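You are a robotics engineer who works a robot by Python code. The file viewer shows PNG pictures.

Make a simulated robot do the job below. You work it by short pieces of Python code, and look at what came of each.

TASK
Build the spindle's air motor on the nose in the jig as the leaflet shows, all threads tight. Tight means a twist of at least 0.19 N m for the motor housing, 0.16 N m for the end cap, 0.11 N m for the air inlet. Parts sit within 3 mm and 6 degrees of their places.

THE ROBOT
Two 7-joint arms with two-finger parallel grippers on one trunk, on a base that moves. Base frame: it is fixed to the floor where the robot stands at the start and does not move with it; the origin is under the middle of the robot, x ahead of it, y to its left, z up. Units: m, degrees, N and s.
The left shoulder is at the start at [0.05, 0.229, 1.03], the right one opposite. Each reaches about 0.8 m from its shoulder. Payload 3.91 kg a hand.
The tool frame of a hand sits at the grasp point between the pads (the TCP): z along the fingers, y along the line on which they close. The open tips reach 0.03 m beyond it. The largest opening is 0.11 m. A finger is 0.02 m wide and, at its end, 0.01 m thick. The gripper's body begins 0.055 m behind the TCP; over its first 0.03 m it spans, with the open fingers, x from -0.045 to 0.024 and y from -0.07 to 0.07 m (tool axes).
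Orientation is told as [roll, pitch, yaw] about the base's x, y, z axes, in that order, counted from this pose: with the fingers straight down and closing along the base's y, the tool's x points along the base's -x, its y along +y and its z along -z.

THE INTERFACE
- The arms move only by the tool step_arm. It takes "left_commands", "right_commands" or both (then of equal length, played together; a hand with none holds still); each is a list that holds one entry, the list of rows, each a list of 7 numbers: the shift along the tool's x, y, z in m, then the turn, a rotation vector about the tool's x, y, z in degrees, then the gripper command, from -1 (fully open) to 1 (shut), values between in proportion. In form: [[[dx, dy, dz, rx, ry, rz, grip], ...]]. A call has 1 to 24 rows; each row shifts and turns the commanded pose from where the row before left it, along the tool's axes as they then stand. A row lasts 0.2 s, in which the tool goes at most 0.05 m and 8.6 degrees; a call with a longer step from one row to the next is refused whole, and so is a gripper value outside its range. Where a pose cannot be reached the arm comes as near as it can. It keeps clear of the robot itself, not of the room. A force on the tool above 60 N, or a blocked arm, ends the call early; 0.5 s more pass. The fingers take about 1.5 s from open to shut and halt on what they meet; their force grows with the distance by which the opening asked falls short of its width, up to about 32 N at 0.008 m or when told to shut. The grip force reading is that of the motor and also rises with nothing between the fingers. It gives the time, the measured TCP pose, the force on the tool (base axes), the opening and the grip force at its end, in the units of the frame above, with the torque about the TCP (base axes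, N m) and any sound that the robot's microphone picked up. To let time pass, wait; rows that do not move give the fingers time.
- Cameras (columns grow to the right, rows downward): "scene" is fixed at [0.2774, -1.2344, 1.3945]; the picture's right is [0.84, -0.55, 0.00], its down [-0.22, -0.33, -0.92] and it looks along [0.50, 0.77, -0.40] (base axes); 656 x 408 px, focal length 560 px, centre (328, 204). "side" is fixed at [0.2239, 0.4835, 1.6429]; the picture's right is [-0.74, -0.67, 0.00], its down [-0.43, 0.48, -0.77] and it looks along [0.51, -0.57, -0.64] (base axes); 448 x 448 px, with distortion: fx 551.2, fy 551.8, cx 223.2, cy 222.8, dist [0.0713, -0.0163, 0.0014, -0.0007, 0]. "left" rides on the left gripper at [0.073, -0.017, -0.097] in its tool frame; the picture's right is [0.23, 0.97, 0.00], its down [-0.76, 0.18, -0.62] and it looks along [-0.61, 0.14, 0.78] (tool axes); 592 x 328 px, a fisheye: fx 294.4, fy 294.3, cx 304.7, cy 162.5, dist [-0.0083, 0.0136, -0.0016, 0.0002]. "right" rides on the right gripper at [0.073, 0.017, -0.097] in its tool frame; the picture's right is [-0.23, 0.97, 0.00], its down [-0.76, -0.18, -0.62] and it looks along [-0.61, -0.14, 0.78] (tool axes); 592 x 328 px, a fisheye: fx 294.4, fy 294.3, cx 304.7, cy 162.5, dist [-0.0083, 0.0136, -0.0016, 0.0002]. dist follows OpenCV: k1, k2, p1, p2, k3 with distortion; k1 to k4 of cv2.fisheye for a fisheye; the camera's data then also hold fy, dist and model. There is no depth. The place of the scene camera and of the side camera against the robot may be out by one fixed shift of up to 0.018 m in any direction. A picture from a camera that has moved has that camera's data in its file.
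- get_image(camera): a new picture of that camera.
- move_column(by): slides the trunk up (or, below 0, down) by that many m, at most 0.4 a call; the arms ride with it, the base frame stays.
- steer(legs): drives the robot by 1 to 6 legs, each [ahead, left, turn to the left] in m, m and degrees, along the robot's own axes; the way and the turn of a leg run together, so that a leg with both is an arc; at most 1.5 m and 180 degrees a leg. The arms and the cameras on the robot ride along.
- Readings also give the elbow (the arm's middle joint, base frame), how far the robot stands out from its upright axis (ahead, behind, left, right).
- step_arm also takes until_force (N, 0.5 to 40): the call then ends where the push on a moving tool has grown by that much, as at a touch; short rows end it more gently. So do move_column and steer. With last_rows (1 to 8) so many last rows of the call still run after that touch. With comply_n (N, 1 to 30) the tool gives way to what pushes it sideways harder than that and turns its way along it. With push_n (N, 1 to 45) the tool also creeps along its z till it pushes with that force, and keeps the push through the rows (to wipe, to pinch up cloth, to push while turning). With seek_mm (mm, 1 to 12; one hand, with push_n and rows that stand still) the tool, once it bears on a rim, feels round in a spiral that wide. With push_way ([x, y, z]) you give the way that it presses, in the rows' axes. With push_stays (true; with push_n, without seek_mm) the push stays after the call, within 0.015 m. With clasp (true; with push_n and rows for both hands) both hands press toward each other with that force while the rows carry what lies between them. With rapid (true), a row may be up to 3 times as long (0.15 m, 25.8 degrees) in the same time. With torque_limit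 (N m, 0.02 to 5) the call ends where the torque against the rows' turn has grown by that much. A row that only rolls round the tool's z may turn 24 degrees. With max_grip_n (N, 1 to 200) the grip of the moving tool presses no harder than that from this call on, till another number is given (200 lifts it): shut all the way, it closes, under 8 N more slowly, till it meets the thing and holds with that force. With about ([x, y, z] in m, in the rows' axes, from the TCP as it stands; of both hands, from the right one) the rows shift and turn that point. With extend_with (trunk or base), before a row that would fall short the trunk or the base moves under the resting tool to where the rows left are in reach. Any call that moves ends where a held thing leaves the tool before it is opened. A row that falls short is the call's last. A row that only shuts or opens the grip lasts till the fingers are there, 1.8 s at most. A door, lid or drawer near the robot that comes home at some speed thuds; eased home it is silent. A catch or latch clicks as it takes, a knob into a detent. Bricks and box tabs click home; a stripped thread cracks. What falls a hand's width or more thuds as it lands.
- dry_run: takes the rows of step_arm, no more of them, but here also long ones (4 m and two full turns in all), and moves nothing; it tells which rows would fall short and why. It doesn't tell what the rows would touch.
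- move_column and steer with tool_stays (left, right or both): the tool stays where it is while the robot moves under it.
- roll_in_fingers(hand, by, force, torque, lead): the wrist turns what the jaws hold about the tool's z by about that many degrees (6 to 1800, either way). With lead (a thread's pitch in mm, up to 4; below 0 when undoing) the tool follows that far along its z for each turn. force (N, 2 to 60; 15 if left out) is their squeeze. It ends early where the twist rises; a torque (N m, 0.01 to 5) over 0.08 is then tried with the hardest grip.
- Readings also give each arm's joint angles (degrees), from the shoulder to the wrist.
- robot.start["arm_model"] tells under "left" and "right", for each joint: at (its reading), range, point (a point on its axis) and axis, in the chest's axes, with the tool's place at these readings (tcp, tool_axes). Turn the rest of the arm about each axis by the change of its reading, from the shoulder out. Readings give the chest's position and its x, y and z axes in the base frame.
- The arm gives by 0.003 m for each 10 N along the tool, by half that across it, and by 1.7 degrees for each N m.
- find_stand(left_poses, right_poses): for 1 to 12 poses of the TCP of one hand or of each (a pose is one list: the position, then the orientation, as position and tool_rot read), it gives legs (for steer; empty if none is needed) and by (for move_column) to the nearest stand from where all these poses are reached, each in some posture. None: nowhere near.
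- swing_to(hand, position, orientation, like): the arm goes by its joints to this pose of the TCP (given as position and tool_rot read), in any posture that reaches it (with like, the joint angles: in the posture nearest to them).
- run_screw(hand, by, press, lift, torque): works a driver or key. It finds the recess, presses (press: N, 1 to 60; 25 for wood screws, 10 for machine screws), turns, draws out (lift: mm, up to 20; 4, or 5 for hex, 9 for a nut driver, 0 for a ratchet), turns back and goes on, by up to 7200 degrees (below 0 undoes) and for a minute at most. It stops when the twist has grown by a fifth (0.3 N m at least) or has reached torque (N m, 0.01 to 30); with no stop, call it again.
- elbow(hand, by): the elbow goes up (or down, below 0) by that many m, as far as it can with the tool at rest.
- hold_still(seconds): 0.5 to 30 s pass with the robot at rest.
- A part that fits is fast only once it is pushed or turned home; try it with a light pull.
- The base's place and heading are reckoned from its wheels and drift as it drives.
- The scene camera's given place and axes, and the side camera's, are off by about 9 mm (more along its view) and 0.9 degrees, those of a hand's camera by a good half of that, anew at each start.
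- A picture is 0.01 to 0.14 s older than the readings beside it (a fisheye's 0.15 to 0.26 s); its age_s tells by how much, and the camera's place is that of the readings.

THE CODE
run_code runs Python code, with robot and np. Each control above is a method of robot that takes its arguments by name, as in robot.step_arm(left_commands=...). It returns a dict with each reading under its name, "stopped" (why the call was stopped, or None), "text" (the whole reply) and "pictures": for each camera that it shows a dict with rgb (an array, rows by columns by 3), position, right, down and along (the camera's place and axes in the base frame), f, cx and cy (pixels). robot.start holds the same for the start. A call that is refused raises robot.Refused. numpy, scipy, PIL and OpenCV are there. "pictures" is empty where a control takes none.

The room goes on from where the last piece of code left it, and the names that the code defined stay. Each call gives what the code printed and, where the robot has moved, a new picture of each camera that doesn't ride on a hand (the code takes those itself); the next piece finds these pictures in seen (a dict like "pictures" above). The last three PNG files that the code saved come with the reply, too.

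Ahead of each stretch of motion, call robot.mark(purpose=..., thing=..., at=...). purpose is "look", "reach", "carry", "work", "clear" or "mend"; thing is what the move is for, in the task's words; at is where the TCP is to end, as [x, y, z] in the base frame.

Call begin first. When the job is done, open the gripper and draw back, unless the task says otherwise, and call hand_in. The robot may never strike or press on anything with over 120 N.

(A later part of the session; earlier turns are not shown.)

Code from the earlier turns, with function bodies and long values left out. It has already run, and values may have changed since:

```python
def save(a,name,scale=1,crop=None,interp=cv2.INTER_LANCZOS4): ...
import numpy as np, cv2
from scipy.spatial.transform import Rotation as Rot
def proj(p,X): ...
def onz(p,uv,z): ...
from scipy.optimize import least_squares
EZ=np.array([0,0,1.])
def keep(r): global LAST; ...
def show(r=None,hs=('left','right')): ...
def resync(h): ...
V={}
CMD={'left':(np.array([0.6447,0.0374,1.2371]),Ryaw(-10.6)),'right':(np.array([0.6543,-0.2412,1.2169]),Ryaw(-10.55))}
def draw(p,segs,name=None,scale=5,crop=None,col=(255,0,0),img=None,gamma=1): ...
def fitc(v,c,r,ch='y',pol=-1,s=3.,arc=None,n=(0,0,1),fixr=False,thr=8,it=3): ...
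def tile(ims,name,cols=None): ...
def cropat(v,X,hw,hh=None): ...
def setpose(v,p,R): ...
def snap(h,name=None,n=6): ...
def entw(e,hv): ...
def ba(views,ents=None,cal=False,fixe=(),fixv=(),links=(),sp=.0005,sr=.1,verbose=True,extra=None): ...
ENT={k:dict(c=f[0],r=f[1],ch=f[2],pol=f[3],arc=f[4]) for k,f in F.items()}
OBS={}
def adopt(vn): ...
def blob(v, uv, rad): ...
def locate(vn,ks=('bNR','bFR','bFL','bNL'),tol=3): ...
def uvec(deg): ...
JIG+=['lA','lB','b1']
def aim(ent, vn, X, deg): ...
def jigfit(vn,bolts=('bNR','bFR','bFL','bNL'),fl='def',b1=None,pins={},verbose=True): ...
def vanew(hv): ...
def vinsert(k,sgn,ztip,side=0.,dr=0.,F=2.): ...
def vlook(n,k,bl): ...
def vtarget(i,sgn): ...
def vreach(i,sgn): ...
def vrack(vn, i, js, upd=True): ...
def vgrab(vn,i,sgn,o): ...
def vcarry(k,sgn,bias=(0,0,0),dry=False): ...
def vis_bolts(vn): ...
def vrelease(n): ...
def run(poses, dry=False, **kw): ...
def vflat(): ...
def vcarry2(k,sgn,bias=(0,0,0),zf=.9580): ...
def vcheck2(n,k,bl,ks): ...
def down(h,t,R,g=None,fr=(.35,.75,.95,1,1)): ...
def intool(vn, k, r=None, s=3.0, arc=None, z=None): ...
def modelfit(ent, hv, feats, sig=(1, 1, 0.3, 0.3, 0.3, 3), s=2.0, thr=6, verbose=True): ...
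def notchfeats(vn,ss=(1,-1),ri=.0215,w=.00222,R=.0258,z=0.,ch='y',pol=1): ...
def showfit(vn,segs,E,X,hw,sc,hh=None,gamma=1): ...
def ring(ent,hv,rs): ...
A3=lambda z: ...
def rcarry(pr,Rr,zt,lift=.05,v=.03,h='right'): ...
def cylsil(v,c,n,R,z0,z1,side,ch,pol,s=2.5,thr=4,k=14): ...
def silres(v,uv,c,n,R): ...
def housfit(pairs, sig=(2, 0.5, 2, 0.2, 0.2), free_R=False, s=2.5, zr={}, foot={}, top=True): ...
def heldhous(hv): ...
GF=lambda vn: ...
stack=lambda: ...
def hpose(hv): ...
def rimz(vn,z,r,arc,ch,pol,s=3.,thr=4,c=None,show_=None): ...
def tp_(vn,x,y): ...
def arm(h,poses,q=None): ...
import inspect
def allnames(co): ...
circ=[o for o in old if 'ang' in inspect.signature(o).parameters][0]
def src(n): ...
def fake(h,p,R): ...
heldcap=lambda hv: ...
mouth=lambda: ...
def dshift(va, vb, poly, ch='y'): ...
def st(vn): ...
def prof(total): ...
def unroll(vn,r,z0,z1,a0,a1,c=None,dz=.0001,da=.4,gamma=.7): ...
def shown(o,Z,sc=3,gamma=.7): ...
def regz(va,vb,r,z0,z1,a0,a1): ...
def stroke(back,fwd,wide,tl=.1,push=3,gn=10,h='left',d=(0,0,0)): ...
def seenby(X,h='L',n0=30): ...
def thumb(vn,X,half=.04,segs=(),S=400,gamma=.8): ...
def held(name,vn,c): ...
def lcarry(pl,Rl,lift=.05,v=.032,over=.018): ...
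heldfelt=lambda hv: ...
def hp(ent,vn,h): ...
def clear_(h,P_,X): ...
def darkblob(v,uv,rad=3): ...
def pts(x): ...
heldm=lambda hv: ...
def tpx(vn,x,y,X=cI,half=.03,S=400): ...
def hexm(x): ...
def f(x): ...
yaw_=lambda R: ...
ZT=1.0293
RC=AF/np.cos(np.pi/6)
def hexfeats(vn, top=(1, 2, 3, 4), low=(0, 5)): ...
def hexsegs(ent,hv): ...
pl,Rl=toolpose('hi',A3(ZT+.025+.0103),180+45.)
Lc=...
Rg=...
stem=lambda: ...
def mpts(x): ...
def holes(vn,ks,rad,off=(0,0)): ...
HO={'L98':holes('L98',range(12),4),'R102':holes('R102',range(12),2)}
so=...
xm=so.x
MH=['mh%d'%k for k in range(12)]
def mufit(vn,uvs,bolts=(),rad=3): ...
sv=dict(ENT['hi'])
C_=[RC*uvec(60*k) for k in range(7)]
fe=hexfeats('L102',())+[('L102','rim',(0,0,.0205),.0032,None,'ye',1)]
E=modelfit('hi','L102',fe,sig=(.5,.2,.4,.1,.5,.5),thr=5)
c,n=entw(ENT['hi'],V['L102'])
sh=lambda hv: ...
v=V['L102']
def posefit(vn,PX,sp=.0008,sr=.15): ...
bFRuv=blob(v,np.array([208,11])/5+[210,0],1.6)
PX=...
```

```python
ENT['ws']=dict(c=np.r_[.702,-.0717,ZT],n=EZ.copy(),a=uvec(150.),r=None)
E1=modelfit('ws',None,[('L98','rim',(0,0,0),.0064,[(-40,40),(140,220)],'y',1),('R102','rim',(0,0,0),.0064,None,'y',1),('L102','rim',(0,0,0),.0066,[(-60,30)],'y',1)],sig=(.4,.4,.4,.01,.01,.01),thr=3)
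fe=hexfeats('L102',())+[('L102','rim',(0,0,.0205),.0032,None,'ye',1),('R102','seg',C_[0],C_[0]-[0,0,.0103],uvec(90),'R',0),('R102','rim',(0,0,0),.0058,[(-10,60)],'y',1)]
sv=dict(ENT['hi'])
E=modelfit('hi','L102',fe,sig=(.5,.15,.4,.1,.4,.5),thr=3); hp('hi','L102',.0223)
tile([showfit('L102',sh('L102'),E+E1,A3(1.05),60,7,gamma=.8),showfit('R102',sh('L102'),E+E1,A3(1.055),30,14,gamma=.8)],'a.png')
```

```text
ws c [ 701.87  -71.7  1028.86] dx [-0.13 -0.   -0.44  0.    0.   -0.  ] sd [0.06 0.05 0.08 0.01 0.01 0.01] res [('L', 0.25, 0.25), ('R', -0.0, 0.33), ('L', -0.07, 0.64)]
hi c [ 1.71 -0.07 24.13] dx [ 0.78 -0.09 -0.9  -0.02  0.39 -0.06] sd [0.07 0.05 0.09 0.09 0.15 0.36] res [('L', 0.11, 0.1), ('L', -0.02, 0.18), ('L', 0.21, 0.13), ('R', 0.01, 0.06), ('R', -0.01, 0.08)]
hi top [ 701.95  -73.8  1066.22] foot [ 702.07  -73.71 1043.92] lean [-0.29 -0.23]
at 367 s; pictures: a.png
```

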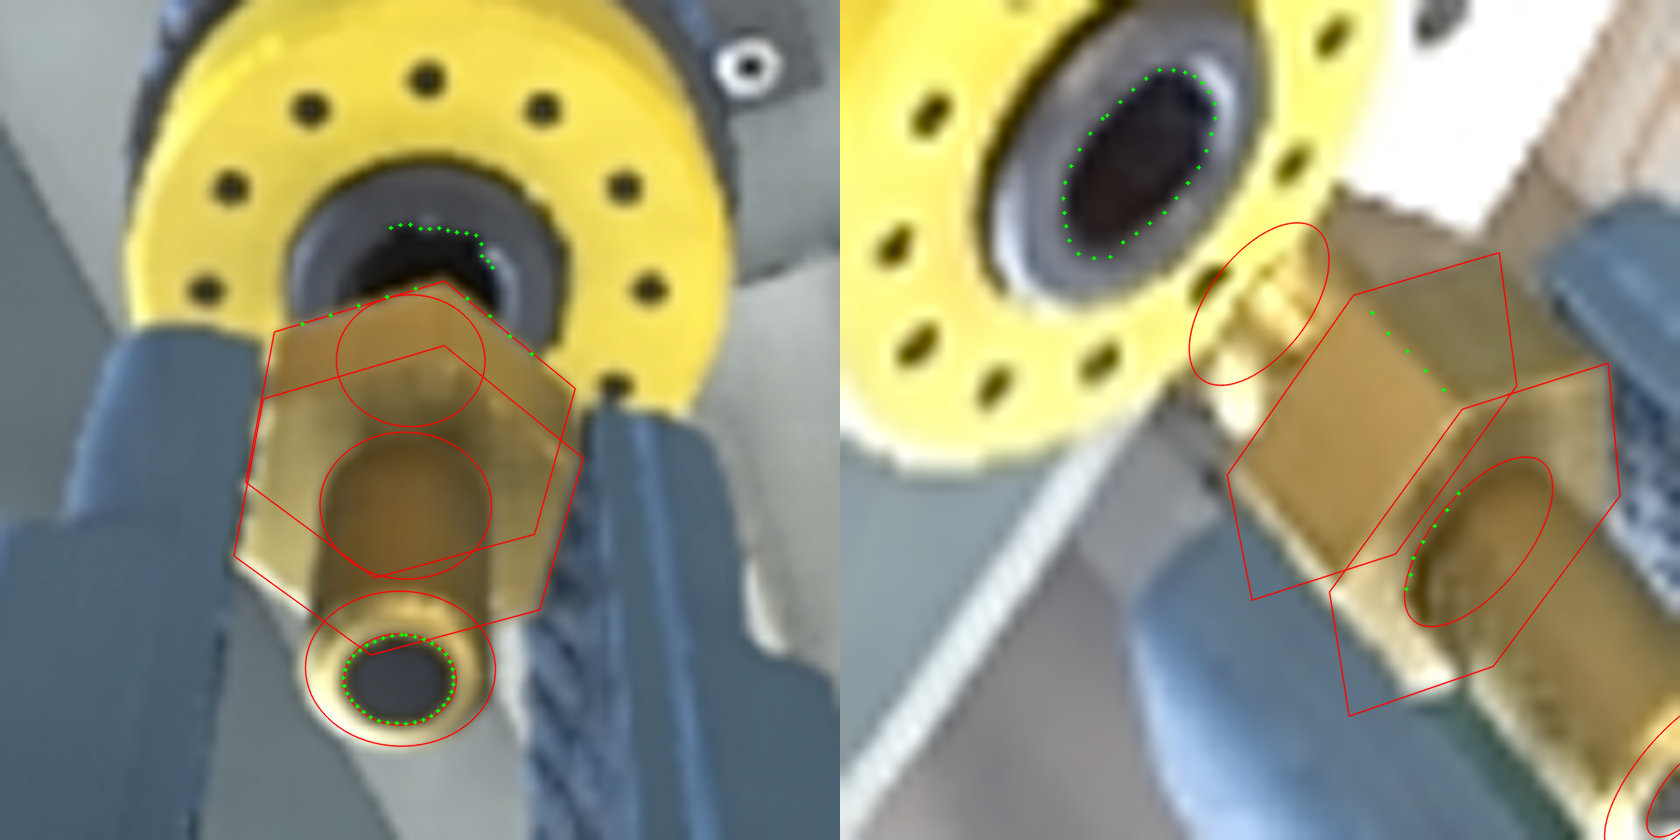

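```python
ENT['hi']=sv; ENT['hi']['c']=np.array([.00135,-.00005,.02455]); hp('hi','L102',.0223)
AXI=np.array([.7019,-.0717]); ZT=1.0291
p1,R1=aim('hi','L102',np.r_[AXI,ZT+.008+.0223],180+45.); print((p1-CMD['left'][0])*1e3)
zs=[0,-.003,-.006,-.0085,-.0105,-.013,-.0155,-.0175,-.0195]
r=run({'left':[(p1+[0,0,z],R1,1.) for z in zs]},until_force=3); show(hs=['left'])
snap('left','L103'); snap('right','R103'); jigfit('R103',('bNR','bFR','bNL'),None,None,{})
def muloc(vn,ks,bolts=(),rad=3,off=(0,0)):
    v=V[vn]; setpose(v,*v['prior']); pr=proj(v,mpts(xm))+off; PX=[(mpts(xm)[k],darkblob(v,pr[k],rad),.12) for k in ks]
    for b in bolts:
        u=proj(v,ENT[b]['c'])
        if 4<u[1]: PX.append((ENT[b]['c'],blob(v,u+np.array(off)*.6,1.7),.3))
    posefit(vn,PX)
muloc('L103',(8,9,10,11,0),('bNL','bFR'),3,(2.5,0)); hp('hi','L103',.0103)
tile([showfit('L103',sh('L103')+list(mpts(xm)),[],A3(1.04),60,7,gamma=.8),showfit('R103',[],[],A3(1.04),35,12,gamma=.8)],'a.png')
```

```text
hi top [ 702.19  -73.54 1065.8 ] foot [ 702.21  -73.56 1043.5 ] lean [-0.03  0.05]
[-0.2778  1.8096 -6.4029]
t 369.4 stopped: stopped in row 8 (left hand): the force on the tool changed by as much as was asked; the commanded pose now lies on the row's line, as far along as the tool got {"left joints allow a turn about the tool's z of": [310.0, -40.0], 'stopped in row 8 (left hand)': "the force on the tool changed by as much as was asked; the commanded pose now lies on the row's line, as far along as the tool got"}
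  left [ 0.7028 -0.0694  1.0696] [0.0, 0.0, 44.2] err mm [-0.   1.4  5.1] deg [-0.09 -0.03 -0.37] F [-1.1, -2.3, -0.5] T [-0.01, 0.03, 0.01] gap 0.0215 14.1 q [111  21 -91  99 110 -94 133] {}
resid {}
  view R103 [ 1.03 -0.09 -0.02] [-0.05 -0.19 -0.09] vs cmd [-0.69 -1.59  0.37] [ 0.32 -0.25 -0.37]
L103 [ 0.07 -1.1   0.64  0.03 -0.13  0.03] res px [0.07 0.05 0.05 0.09 0.02 0.19]
hi top [ 701.92  -71.85 1045.81] foot [ 701.94  -71.87 1035.51] lean [-0.12  0.09]
at 369 s; pictures: scene, side, a.png
```

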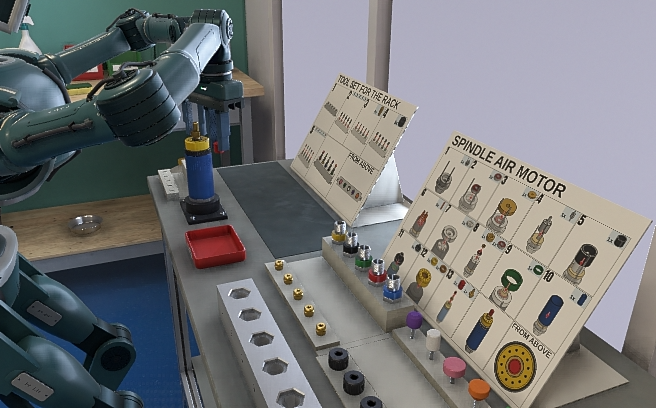

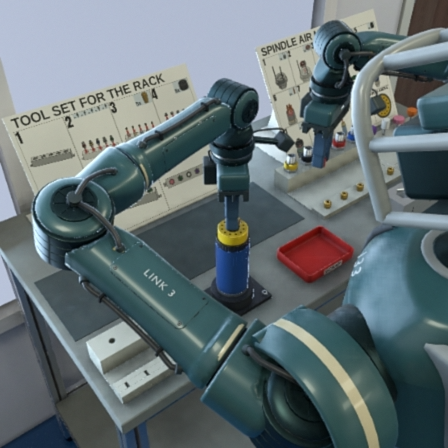

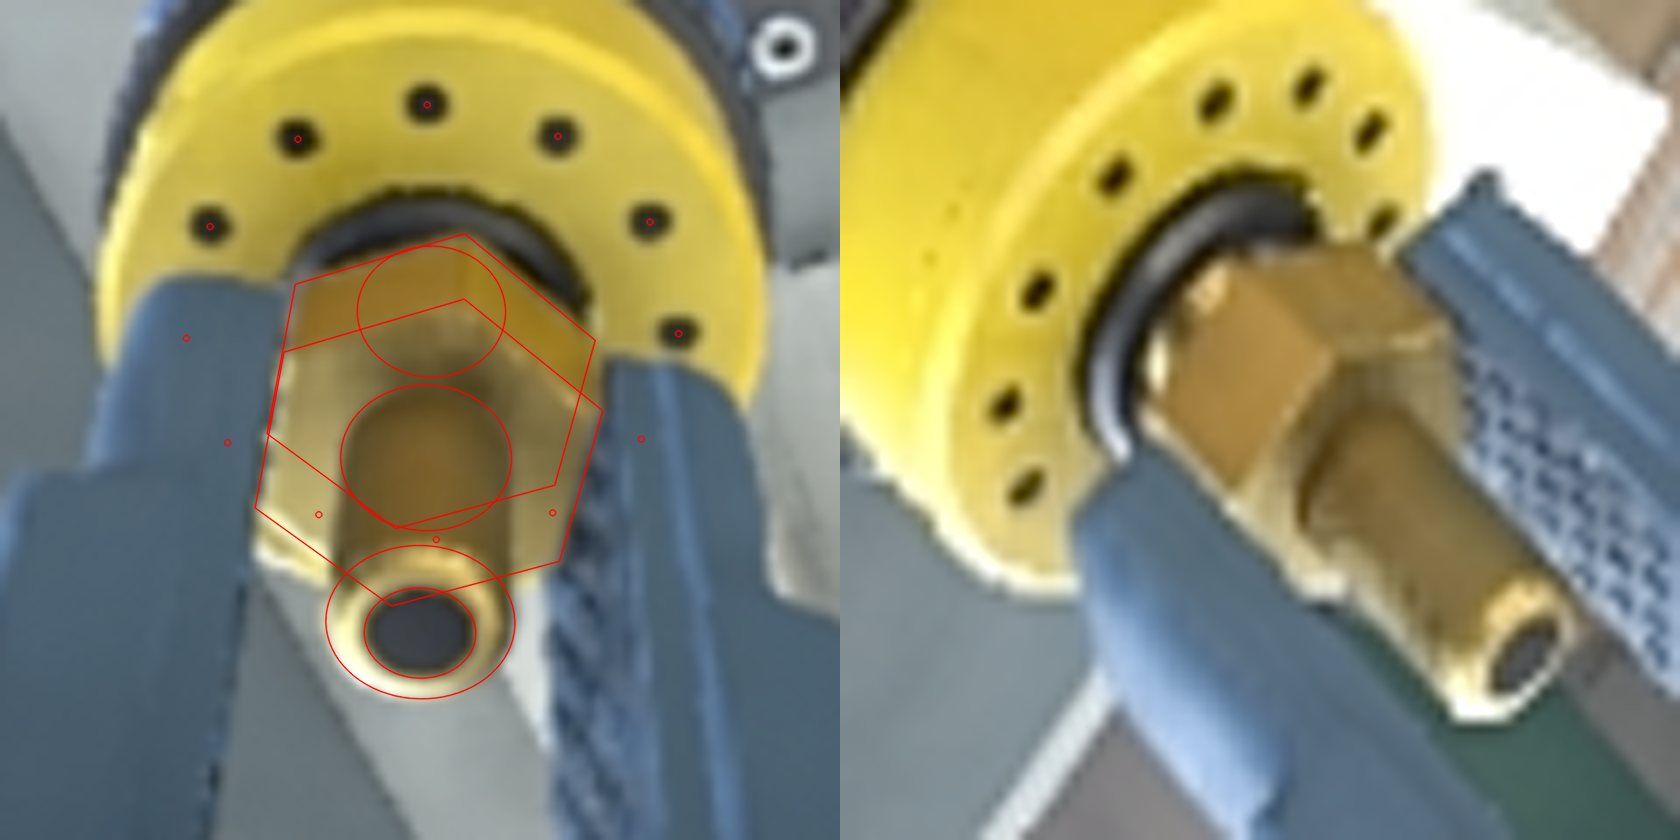

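```python
rows=[[0,0,0,0,0,float(a),1.] for a in prof(284)]
for kw in (dict(about=[.0013,0,.0]),):
    try: print(robot.dry_run(left_commands=[rows],**kw)['text'][:400])
    except Exception as e: print('ERR',type(e),e)
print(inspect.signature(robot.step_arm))
print(V['L103']['tR'].T@np.array([-1.1,-2.3,0]))
ENT['wi']=dict(c=np.r_[AXI,1.0458],n=EZ.copy(),a=uvec(225.),r=None)
tipz=lambda vn,z:rimz(vn,z,.0032,None,'ye',1,c=AXI,s=2.5)
print(tipz('R103',1.066))
```

```text
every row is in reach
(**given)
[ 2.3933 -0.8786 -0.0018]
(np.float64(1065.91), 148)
at 369 s; pictures: scene, side
```

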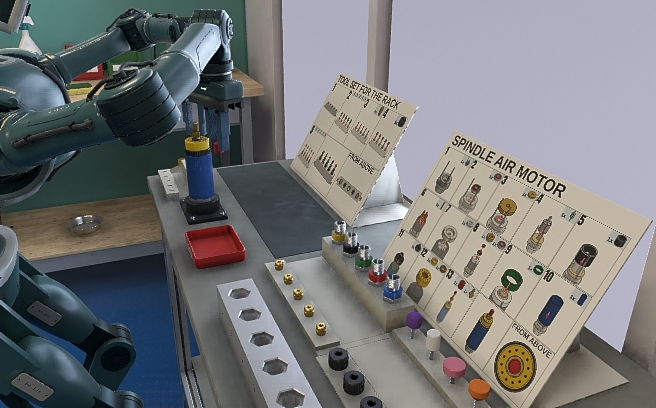

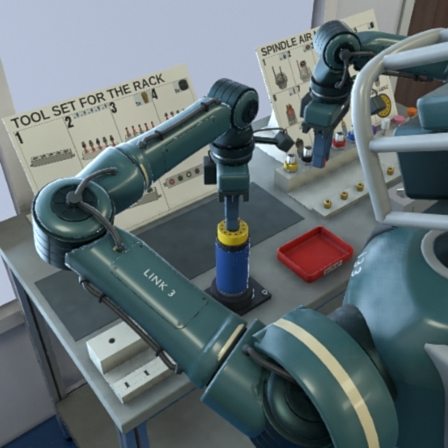

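```python
adopt('L103')
robot.mark(purpose='work',thing='air inlet',at=[float(AXI[0]),float(AXI[1]),1.065])
rows=[[.0003,-.0001,0,0,0,0,1.]]+[[0,0,0,0,0,float(a),1.] for a in prof(284)]
try:
    r=keep(robot.step_arm(left_commands=[rows],about=[.00115,0,0],push_n=2.5,torque_limit=.08,max_grip_n=12)); resync('left'); show(hs=['left'])
    snap('left','L104'); snap('right','R104'); jigfit('R104',('bNR','bFR','bNL'),None,None,{}); print(tipz('R104',1.0645))
    tile([showfit('L104',[],[],A3(1.04),60,7,gamma=.8),showfit('R104',[],[],A3(1.04),35,12,gamma=.8)],'a.png')
except robot.Refused as e: print('refused',e)
```

```text
t 373.3 stopped: None {"left joints allow a turn about the tool's z of": [20.0, -320.0]}
  left [ 0.6986 -0.0692  1.0695] [0.2, 0.2, 120.3] err mm [0. 0. 0.] deg [0. 0. 0.] F [-3.1, -1.0, 2.6] T [-0.03, -0.02, 0.0] gap 0.0215 14.5 q [  91   18  -67   99   95 -112 -146] {}
resid {}
  view R104 [1.04 0.03 0.09] [-0.03 -0.19 -0.07] vs cmd [-0.91 -1.47  0.64] [ 0.35 -0.26 -0.35]
(np.float64(1064.44), 48)
at 373 s; pictures: scene, side, a.png
```

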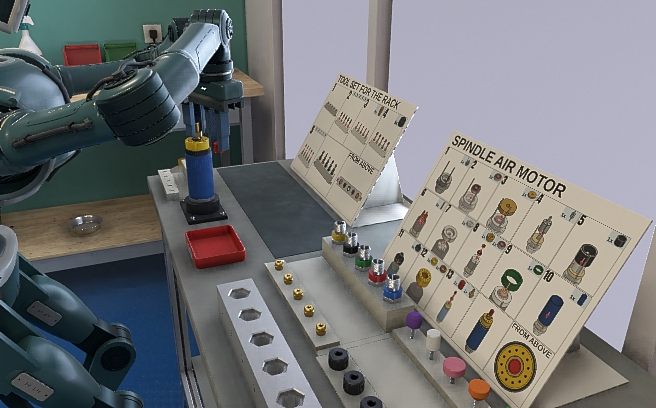

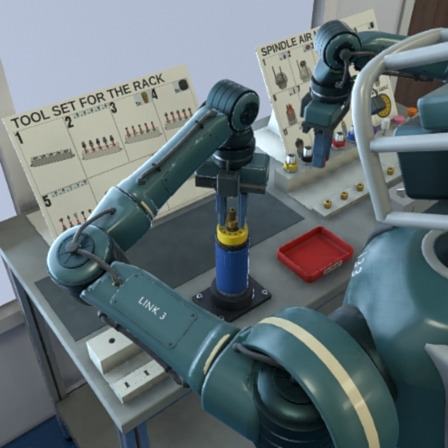

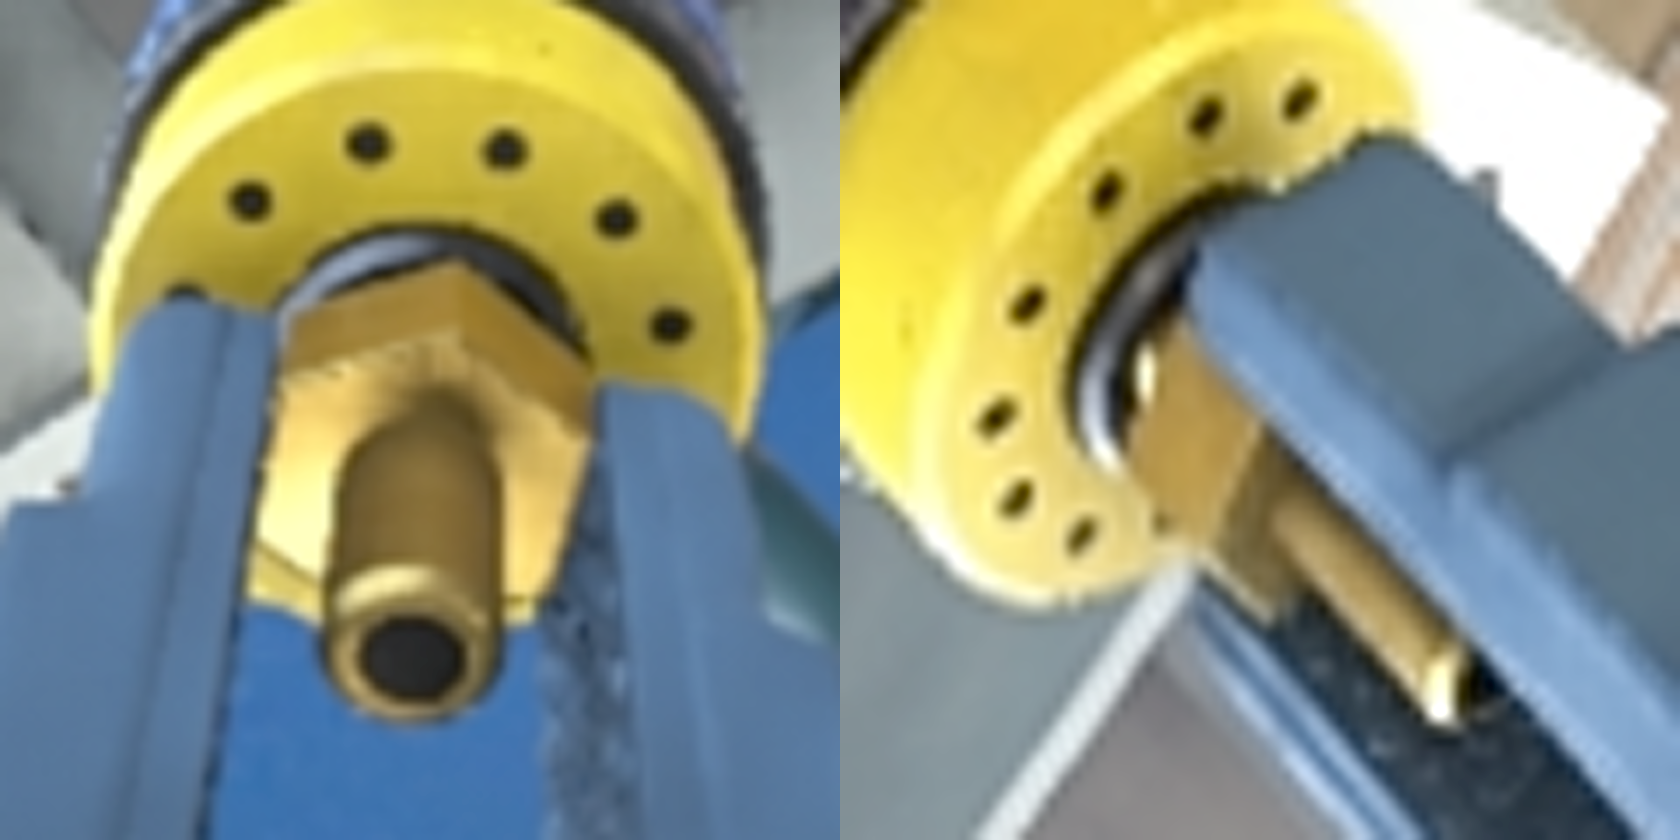

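```python
def mufxy(vn,ks,off=(0,0),rad=2):
    v=V[vn]; pr=proj(v,mpts(xm))+off; uv=np.array([darkblob(v,pr[k],rad) for k in ks])
    so=least_squares(lambda x:(proj(v,mpts(np.r_[x[:2],xm[2],x[2]])[list(ks)])-uv).ravel(),xm[[0,1,3]]); print(vn,'cover',np.round(so.x,2),round(float(np.std(so.fun)),2)); return so.x[:2]*1e-3
print(np.round((proj(V['R104'],mpts(xm))-cropat(V['R104'],A3(1.04),35)[:2]+.5)*12+[840,0]).tolist())
c3=mufxy('R103',(7,8,9,10,11,0)); c4=mufxy('R104',(7,8,9,10,11,0),(-.7,1))
for vn,c_ in(('R103',c3),('R104',c4)):
    print(vn,'tip',rimz(vn,1.0652,.0032,[(20,130)],'ye',1,c=c_,s=2.5))
def inlet_in_hand(vn):
    e=ENT['hi']; sv=dict(e); modelfit('hi',vn,hexfeats(vn,())+[(vn,'rim',(0,0,.0205),.0032,None,'ye',1)],sig=(1,.3,.01,.2,.5,3),thr=4,s=3); out=dict(ENT['hi']); ENT['hi']=sv; return out
inlet_in_hand('L103'); inlet_in_hand('L104')
def hexat(c,z,deg):
    ENT['wi']=dict(c=np.r_[c,z],n=EZ.copy(),a=uvec(deg),r=None); return hexsegs('wi','R104')+[circ(np.r_[c,z+.0195],.0058)]
tile([showfit('R103',hexat(c3,1.0455,224.6),[],A3(1.04),35,12,gamma=.8),showfit('R104',hexat(c4,1.0443,300.5),[],A3(1.04),35,12,gamma=.8)],'a.png')
```

```text
[[1303.0, 87.0], [1364.0, 133.0], [1377.0, 225.0], [1342.0, 335.0], [1269.0, 437.0], [1176.0, 506.0], [1085.0, 527.0], [1021.0, 492.0], [1000.0, 407.0], [1032.0, 292.0], [1110.0, 179.0], [1210.0, 103.0]]
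R103 cover [701.99 -71.72 177.23] 0.1
R104 cover [703.06 -71.43 177.15] 0.14
R103 tip (np.float64(1066.13), 46)
R104 tip (np.float64(1064.52), 33)
hi c [ 1.57 -0.05 24.55] dx [ 0.22 -0.   -0.    0.05  0.04 -0.95] sd [0.04 0.06 0.01 0.15 0.15 0.9 ] res [('L', 0.01, 0.05), ('L', -0.01, 0.17), ('L', 0.2, 0.13)]
hi c [ 1.65 -0.17 24.55] dx [ 0.3  -0.12 -0.    0.01 -0.04 -0.55] sd [0.05 0.06 0.01 0.15 0.15 1.05] res [('L', 0.01, 0.34), ('L', 0.0, 0.2), ('L', 0.0, 0.06)]
at 373 s; pictures: a.png
```

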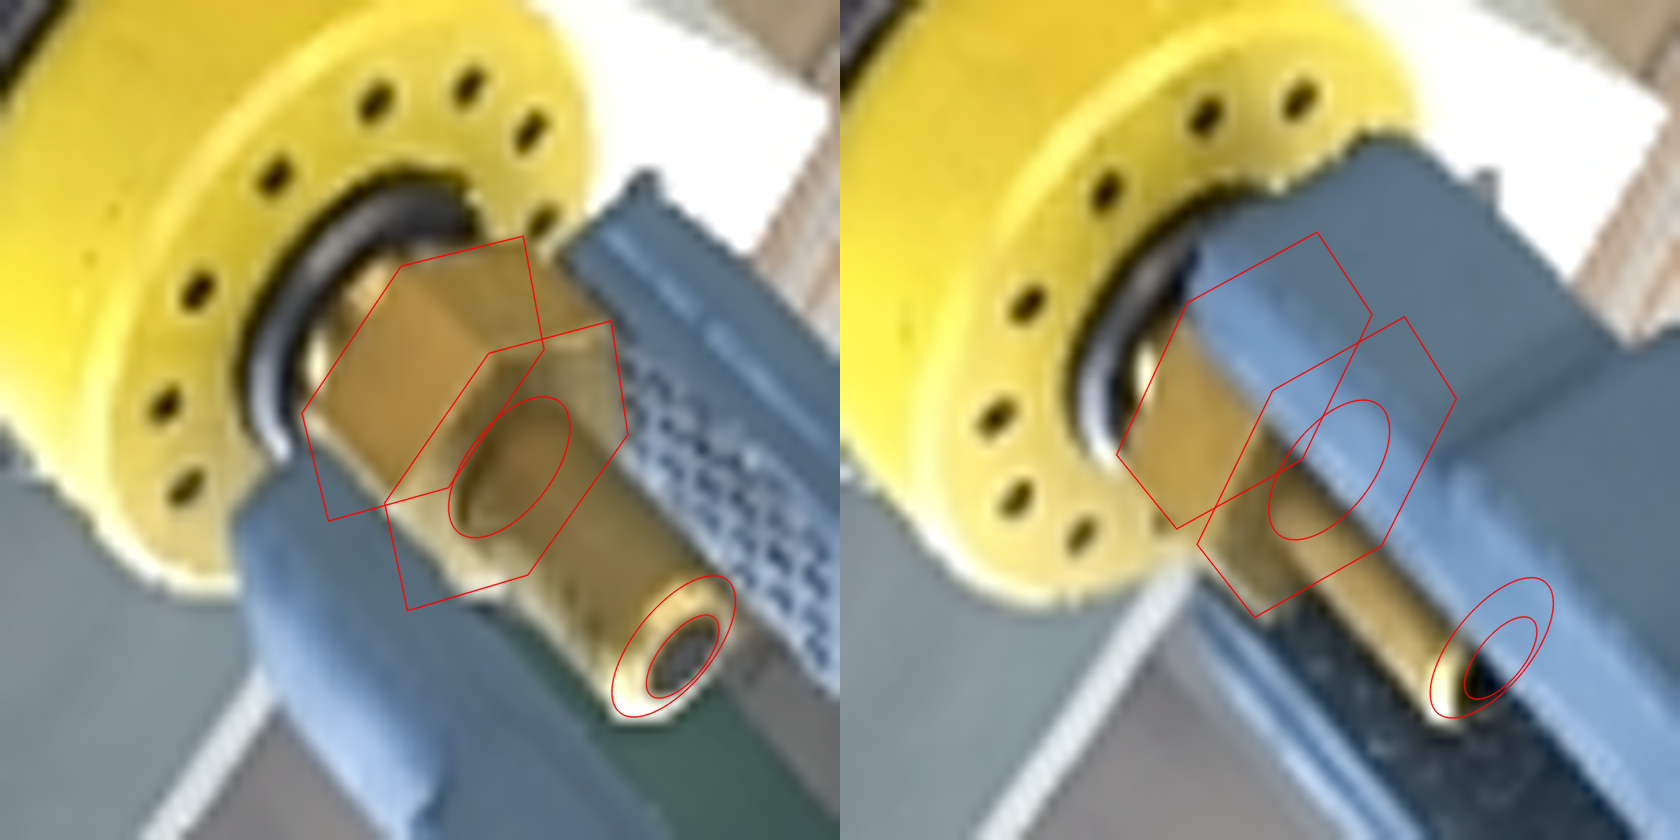

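```python
r=stroke(300,300,.033,tl=.07,push=2,gn=10,d=(-.0002,-.00135,.0007))
snap('left','L105'); snap('right','R105'); jigfit('R105',('bNR','bFR','bNL'),None,None,{})
c5=mufxy('R105',(7,8,9,10,11,0),(-.3,.5)); print('tip',rimz('R105',1.0635,.0032,[(20,130)],'ye',1,c=c5,s=2.5)); inlet_in_hand('L105')
tile([showfit('L105',[],[],A3(1.04),60,7,gamma=.8),showfit('R105',hexat(c5,1.0430,300.5),[],A3(1.04),35,12,gamma=.8)],'a.png')
```

```text
t 379.2 stopped: None {"left joints allow a turn about the tool's z of": [320.0, -50.0]}
  left [ 0.7018 -0.0686  1.0696] [-0.1, 0.0, 60.5] err mm [0. 0. 0.] deg [0. 0. 0.] F [0.0, -0.2, 0.6] T [-0.01, -0.01, -0.01] gap 0.0218 8.6 q [ 128   18 -111   99  125  -78  142] {}
t 383.0 stopped: None {"left joints allow a turn about the tool's z of": [20.0, -350.0]}
  left [ 0.7007 -0.0707  1.0669] [-0.1, -0.4, 120.0] err mm [0. 0. 0.] deg [0. 0. 0.] F [-3.6, 0.4, 2.2] T [-0.06, -0.01, 0.02] gap 0.0218 8.6 q [  96   18  -73   99   99 -108 -147] {}
resid {}
  view R105 [ 1.03 -0.14 -0.11] [-0.07 -0.19 -0.08] vs cmd [-0.92 -1.24  0.54] [ 0.29 -0.26 -0.36]
R105 cover [702.54 -71.95 176.85] 0.13
tip (np.float64(1063.12), 36)
hi c [ 0.44 -0.11 24.55] dx [-0.91 -0.06 -0.   -0.03 -0.56 -0.82] sd [0.05 0.06 0.01 0.15 0.15 1.02] res [('L', -0.01, 0.35), ('L', 0.08, 0.14), ('L', 0.02, 0.09)]
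at 383 s; pictures: scene, side, a.png
```

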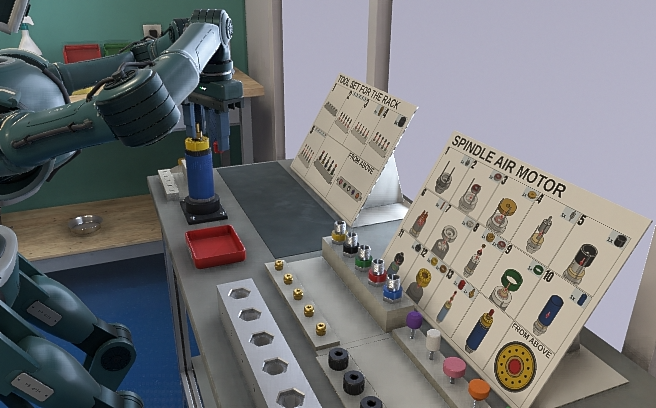

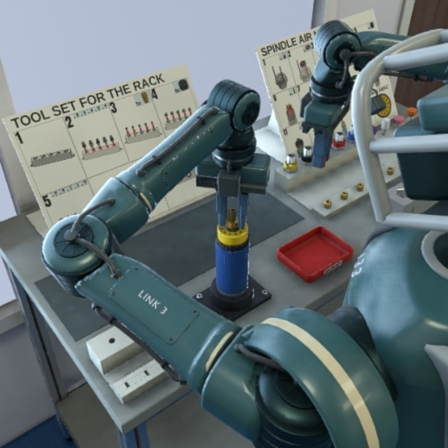

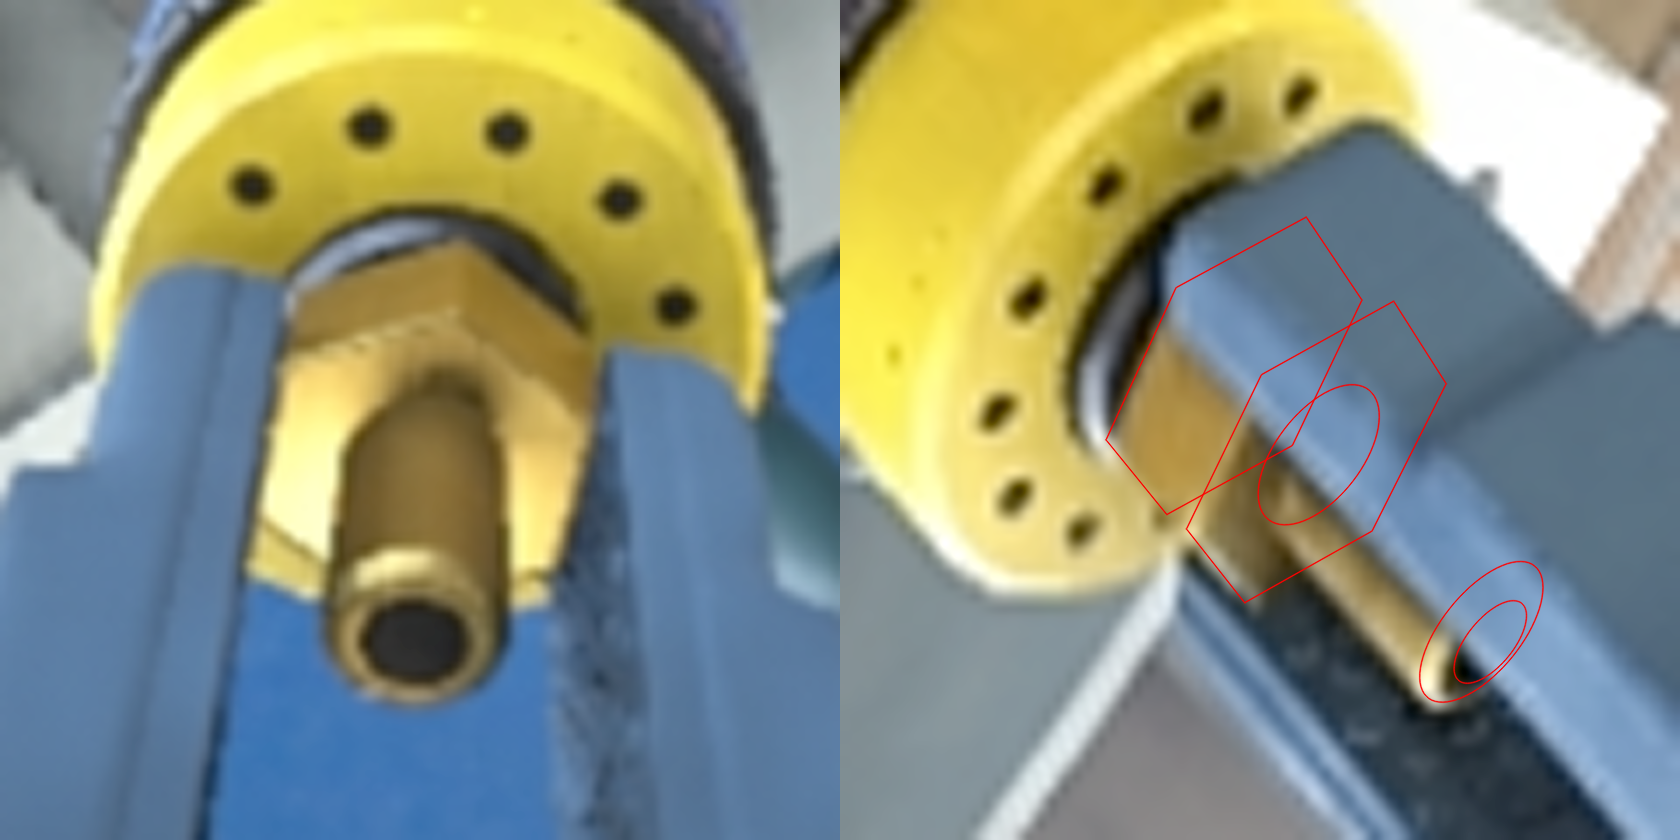

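```python
r=stroke(300,300,.033,tl=.07,push=2,gn=10,d=(-.0002,0,.0007))
snap('left','L106'); snap('right','R106'); jigfit('R106',('bNR','bFR','bNL'),None,None,{})
c6=mufxy('R106',(7,8,9,10,11,0),(-.3,.5)); print('tip',rimz('R106',1.0618,.0032,[(20,130)],'ye',1,c=c6,s=2.5)); inlet_in_hand('L106')
tile([showfit('L106',[],[],A3(1.04),60,7,gamma=.8),showfit('R106',[],[],A3(1.04),35,12,gamma=.8)],'a.png')
```

```text
t 388.1 stopped: None {"left joints allow a turn about the tool's z of": [320.0, -50.0]}
  left [ 0.7003 -0.0708  1.0678] [-0.1, -0.2, 60.5] err mm [0. 0. 0.] deg [0. 0. 0.] F [0.5, 0.0, 0.6] T [0.01, 0.01, 0.04] gap 0.0218 9.3 q [ 127   18 -109   99  124  -80  143] {}
t 392.1 stopped: None {"left joints allow a turn about the tool's z of": [20.0, -350.0]}
  left [ 0.6993 -0.069   1.0663] [0.0, 0.0, 120.2] err mm [0. 0. 0.] deg [0. 0. 0.] F [-2.2, -0.1, 3.7] T [0.0, -0.03, 0.01] gap 0.0218 9.4 q [  95   18  -72   99   98 -108 -147] {}
resid {}
  view R106 [ 1.08 -0.25 -0.01] [-0.07 -0.19 -0.11] vs cmd [-0.87 -1.35  0.64] [ 0.29 -0.26 -0.39]
R106 cover [702.11 -71.46 177.09] 0.14
tip (np.float64(1062.37), 31)
hi c [ 0.22 -0.1  24.55] dx [-1.13 -0.05 -0.   -0.08  0.07 -0.24] sd [0.05 0.06 0.01 0.16 0.15 1.05] res [('L', -0.1, 0.28), ('L', 0.03, 0.22), ('L', 0.02, 0.14)]
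at 392 s; pictures: scene, side, a.png
```

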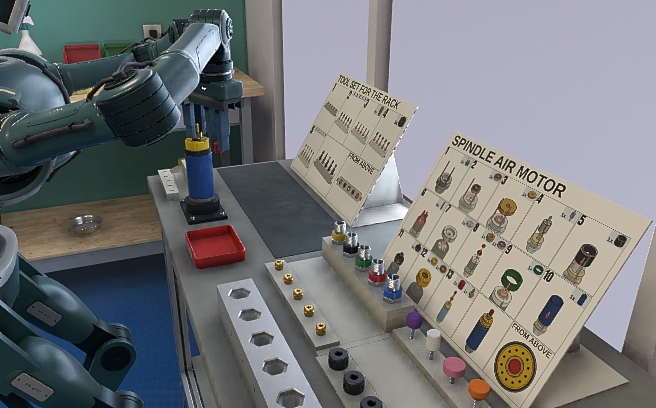

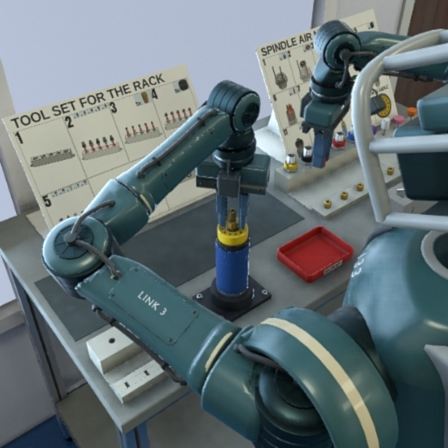

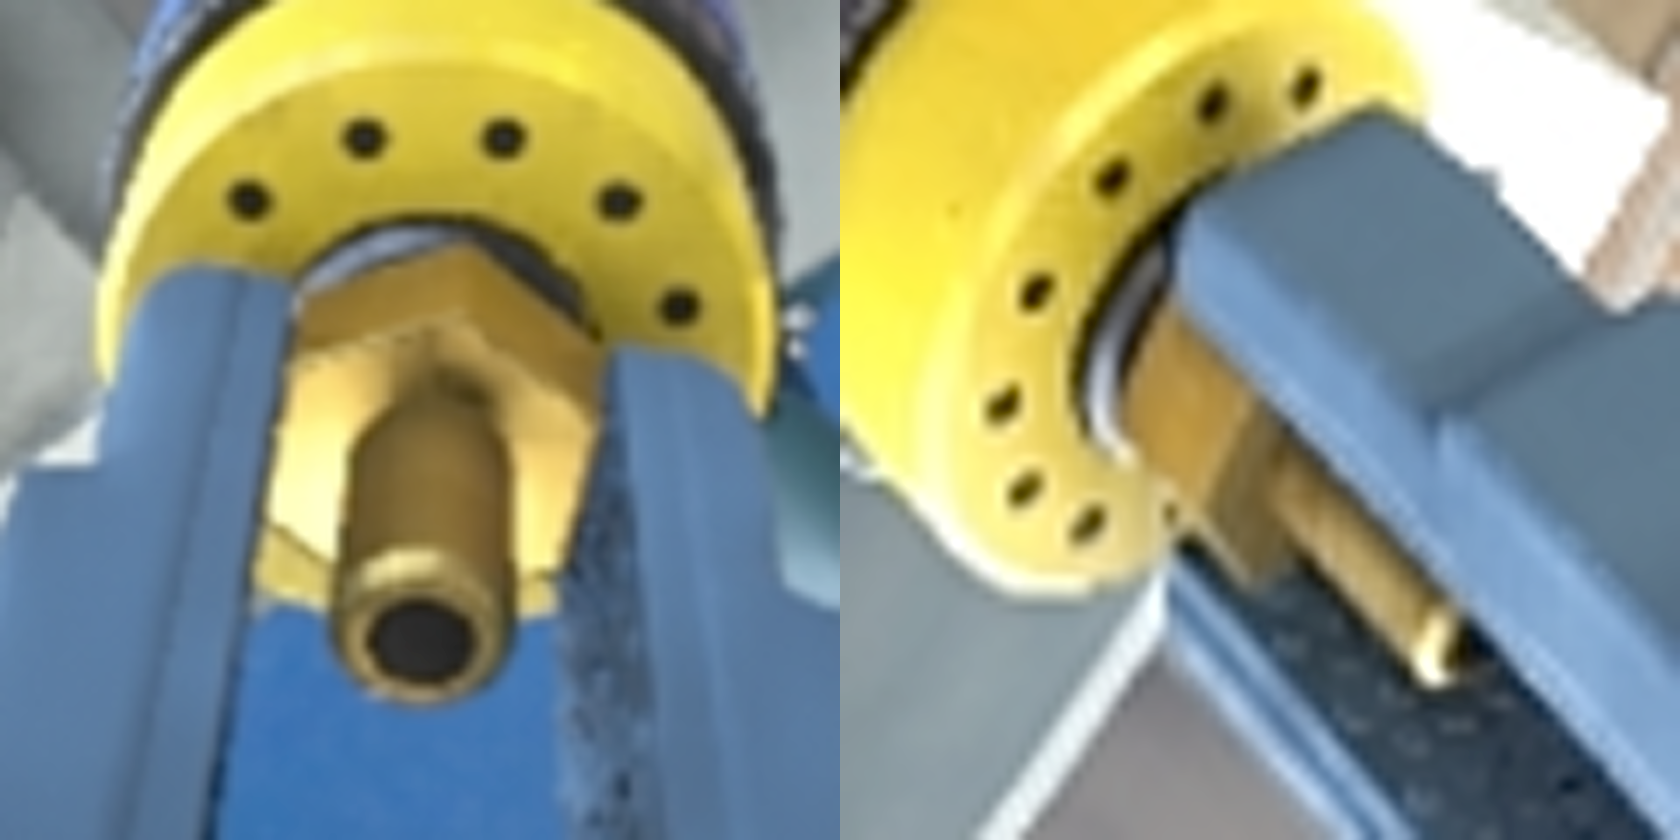

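```python
r=stroke(300,0,.033,gn=9,d=(-.0001,0,.0006))
rows=[[0,0,0,0,0,float(a),1.] for a in (7,17,23.5,23.5,23.5,22,18,14,11)+(8,)*14+(4,)]; print(sum(x[5] for x in rows),len(rows))
r=keep(robot.step_arm(left_commands=[rows],push_n=2,torque_limit=.06,max_grip_n=9)); resync('left'); show(hs=['left'])
snap('left','L107'); snap('right','R107'); jigfit('R107',('bNR','bFR','bNL'),None,None,{})
tile([showfit('L107',[],[],A3(1.04),60,7,gamma=.8),showfit('R107',[],[],A3(1.04),35,12,gamma=.8)],'a.png')
```

```text
t 397.2 stopped: None {"left joints allow a turn about the tool's z of": [320.0, -50.0]}
  left [ 0.7012 -0.0711  1.0684] [-0.2, -0.2, 60.3] err mm [0. 0. 0.] deg [0. 0. 0.] F [0.2, -0.7, 0.0] T [0.02, -0.03, 0.03] gap 0.0214 8.6 q [ 127   18 -110   99  124  -80  143] {}
275.5 24
t 402.5 stopped: None {"left joints allow a turn about the tool's z of": [50.0, -330.0]}
  left [ 0.7004 -0.0712  1.0667] [0.3, 0.0, 144.7] err mm [0. 0. 0.] deg [0. 0. 0.] F [-1.4, -3.1, 2.8] T [-0.03, -0.01, -0.02] gap 0.0214 8.6 q [  97   19  -74   99  100 -106 -122] {}
resid {}
  view R107 [ 1.08 -0.16  0.15] [-0.05 -0.19 -0.08] vs cmd [-0.78 -1.7   0.64] [ 0.33 -0.26 -0.35]
at 402 s; pictures: scene, side, a.png
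```

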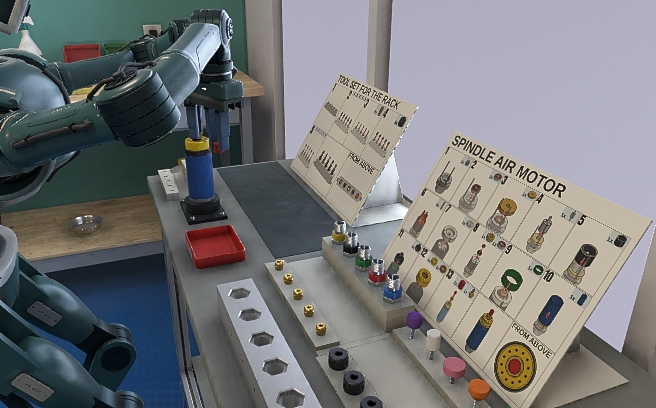

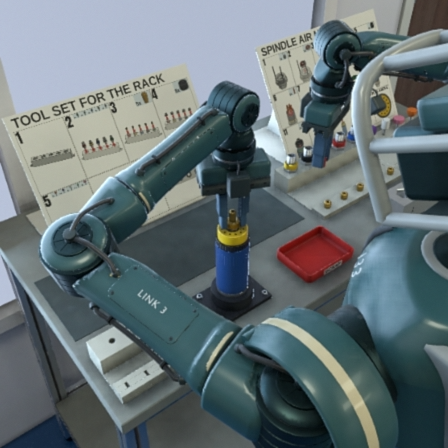

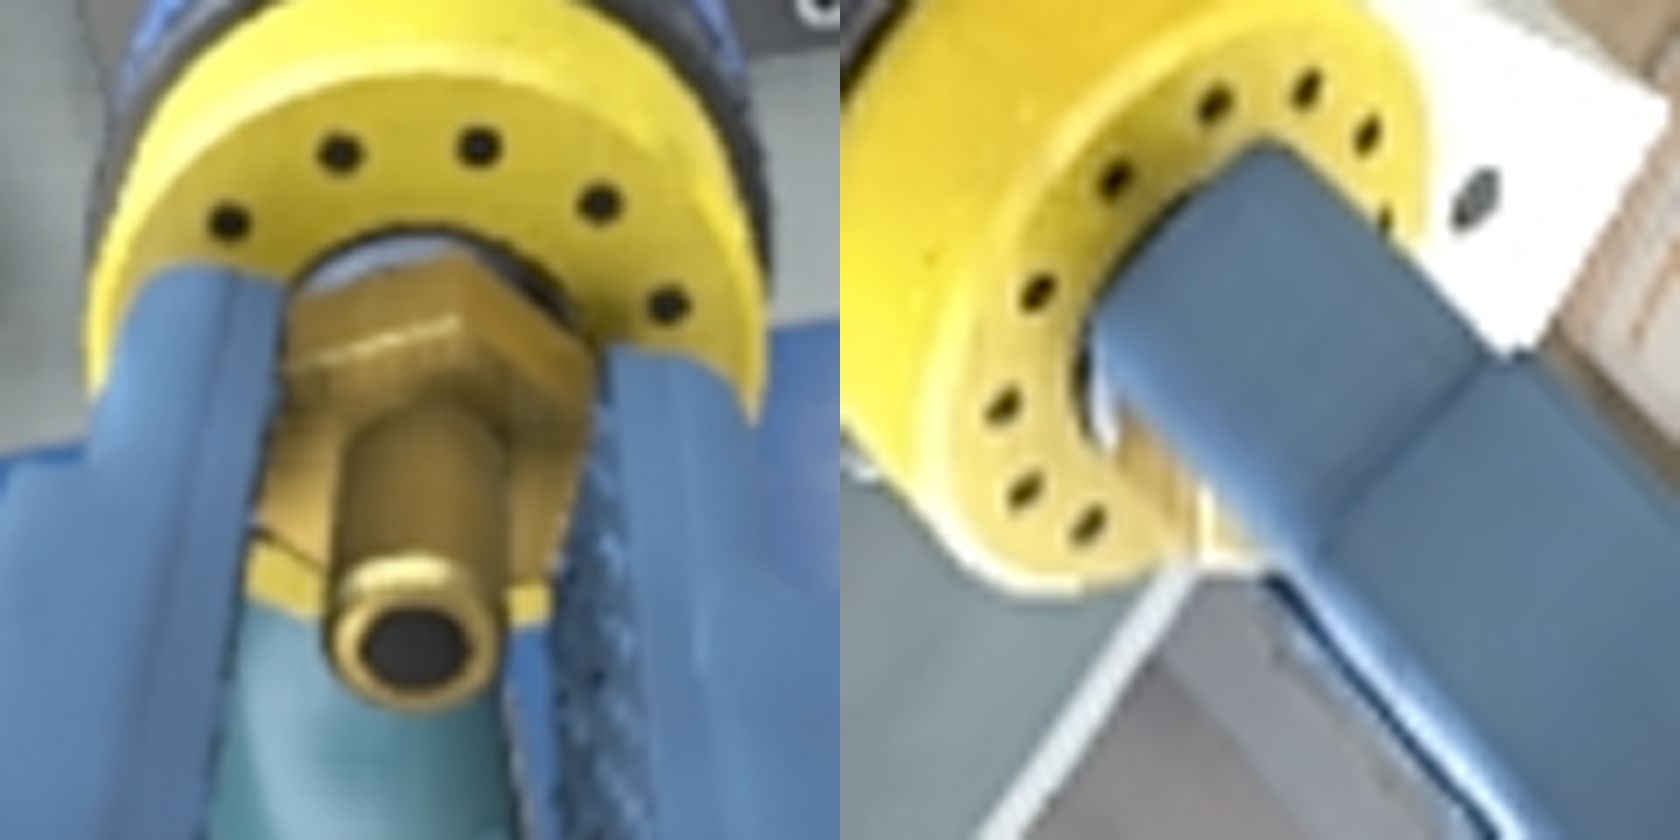

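```python
def tipabove(vn,pix,sc=7):
    v=V[vn]; cr=cropat(v,A3(1.04),60); uv=np.array([darkblob(v,np.array(p)/sc+cr[:2],4) for p in pix]); X0=onz(v,uv[0],1.0269); a0=np.degrees(np.arctan2(*(X0[:2]-AXI)[::-1]))
    so=least_squares(lambda x:(proj(v,mpts(x)[:len(uv)])-uv).ravel(),np.r_[AXI*1e3,1026.9,a0]); x=so.x
    tip=fitc(v,v['tp']+v['tR']@[.0007,0,.004],.0032,'ye',1,3,None,thr=5); tp_=proj(v,tip[0])
    s2=least_squares(lambda z:proj(v,np.r_[x[:2],z[0]]*1e-3)-tp_,[1062.]); print(vn,np.round(x,2),round(float(np.std(so.fun)),2),'tip over cover',round(s2.x[0]-x[2],2),np.round(s2.fun,2))
tipabove('L103',[(210,226),(297,139),(427,104),(557,136),(650,222)])
tipabove('L104',[(250,201),(369,143),(505,149),(616,218),(670,326)])
tipabove('L105',[(252,186),(370,128),(507,132),(620,200),(675,306)])
tipabove('L106',[(249,201),(365,137),(503,137),(619,201),(679,306)])
tipabove('L107',[(229,222),(340,154),(480,146),(599,203),(667,304)])
# height of the stem's flat top over the cover, from the picture with the stem bare
v=V['L98']; cr=cropat(v,A3(1.029),32)
draw(v,[circ(np.r_[AXI,1.0303],.0108),circ(np.r_[AXI,1.0303],.0076)],'a.png',14,cr,gamma=.6)
v=V['R102']; draw(v,[circ(np.r_[AXI,1.0303],.0108),circ(np.r_[AXI,1.0303],.0076)],'b.png',22,cropat(v,A3(1.029),20),gamma=.6)
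```

```text
L103 [ 702.07  -71.6  1026.53  -62.75] 0.04 tip over cover 39.07 [-0.18 -0.01]
L104 [ 700.7   -69.64 1027.12   -5.53] 0.05 tip over cover 37.73 [0.55 0.02]
L105 [ 700.93  -70.27 1026.15   -5.04] 0.07 tip over cover 36.84 [0.23 0.01]
L106 [ 700.16  -69.49 1026.17   -2.78] 0.07 tip over cover 35.74 [0.15 0.01]
L107 [ 699.5   -69.86 1026.95   25.02] 0.09 tip over cover 34.89 [0.19 0.01]
at 402 s; pictures: a.png, b.png
```

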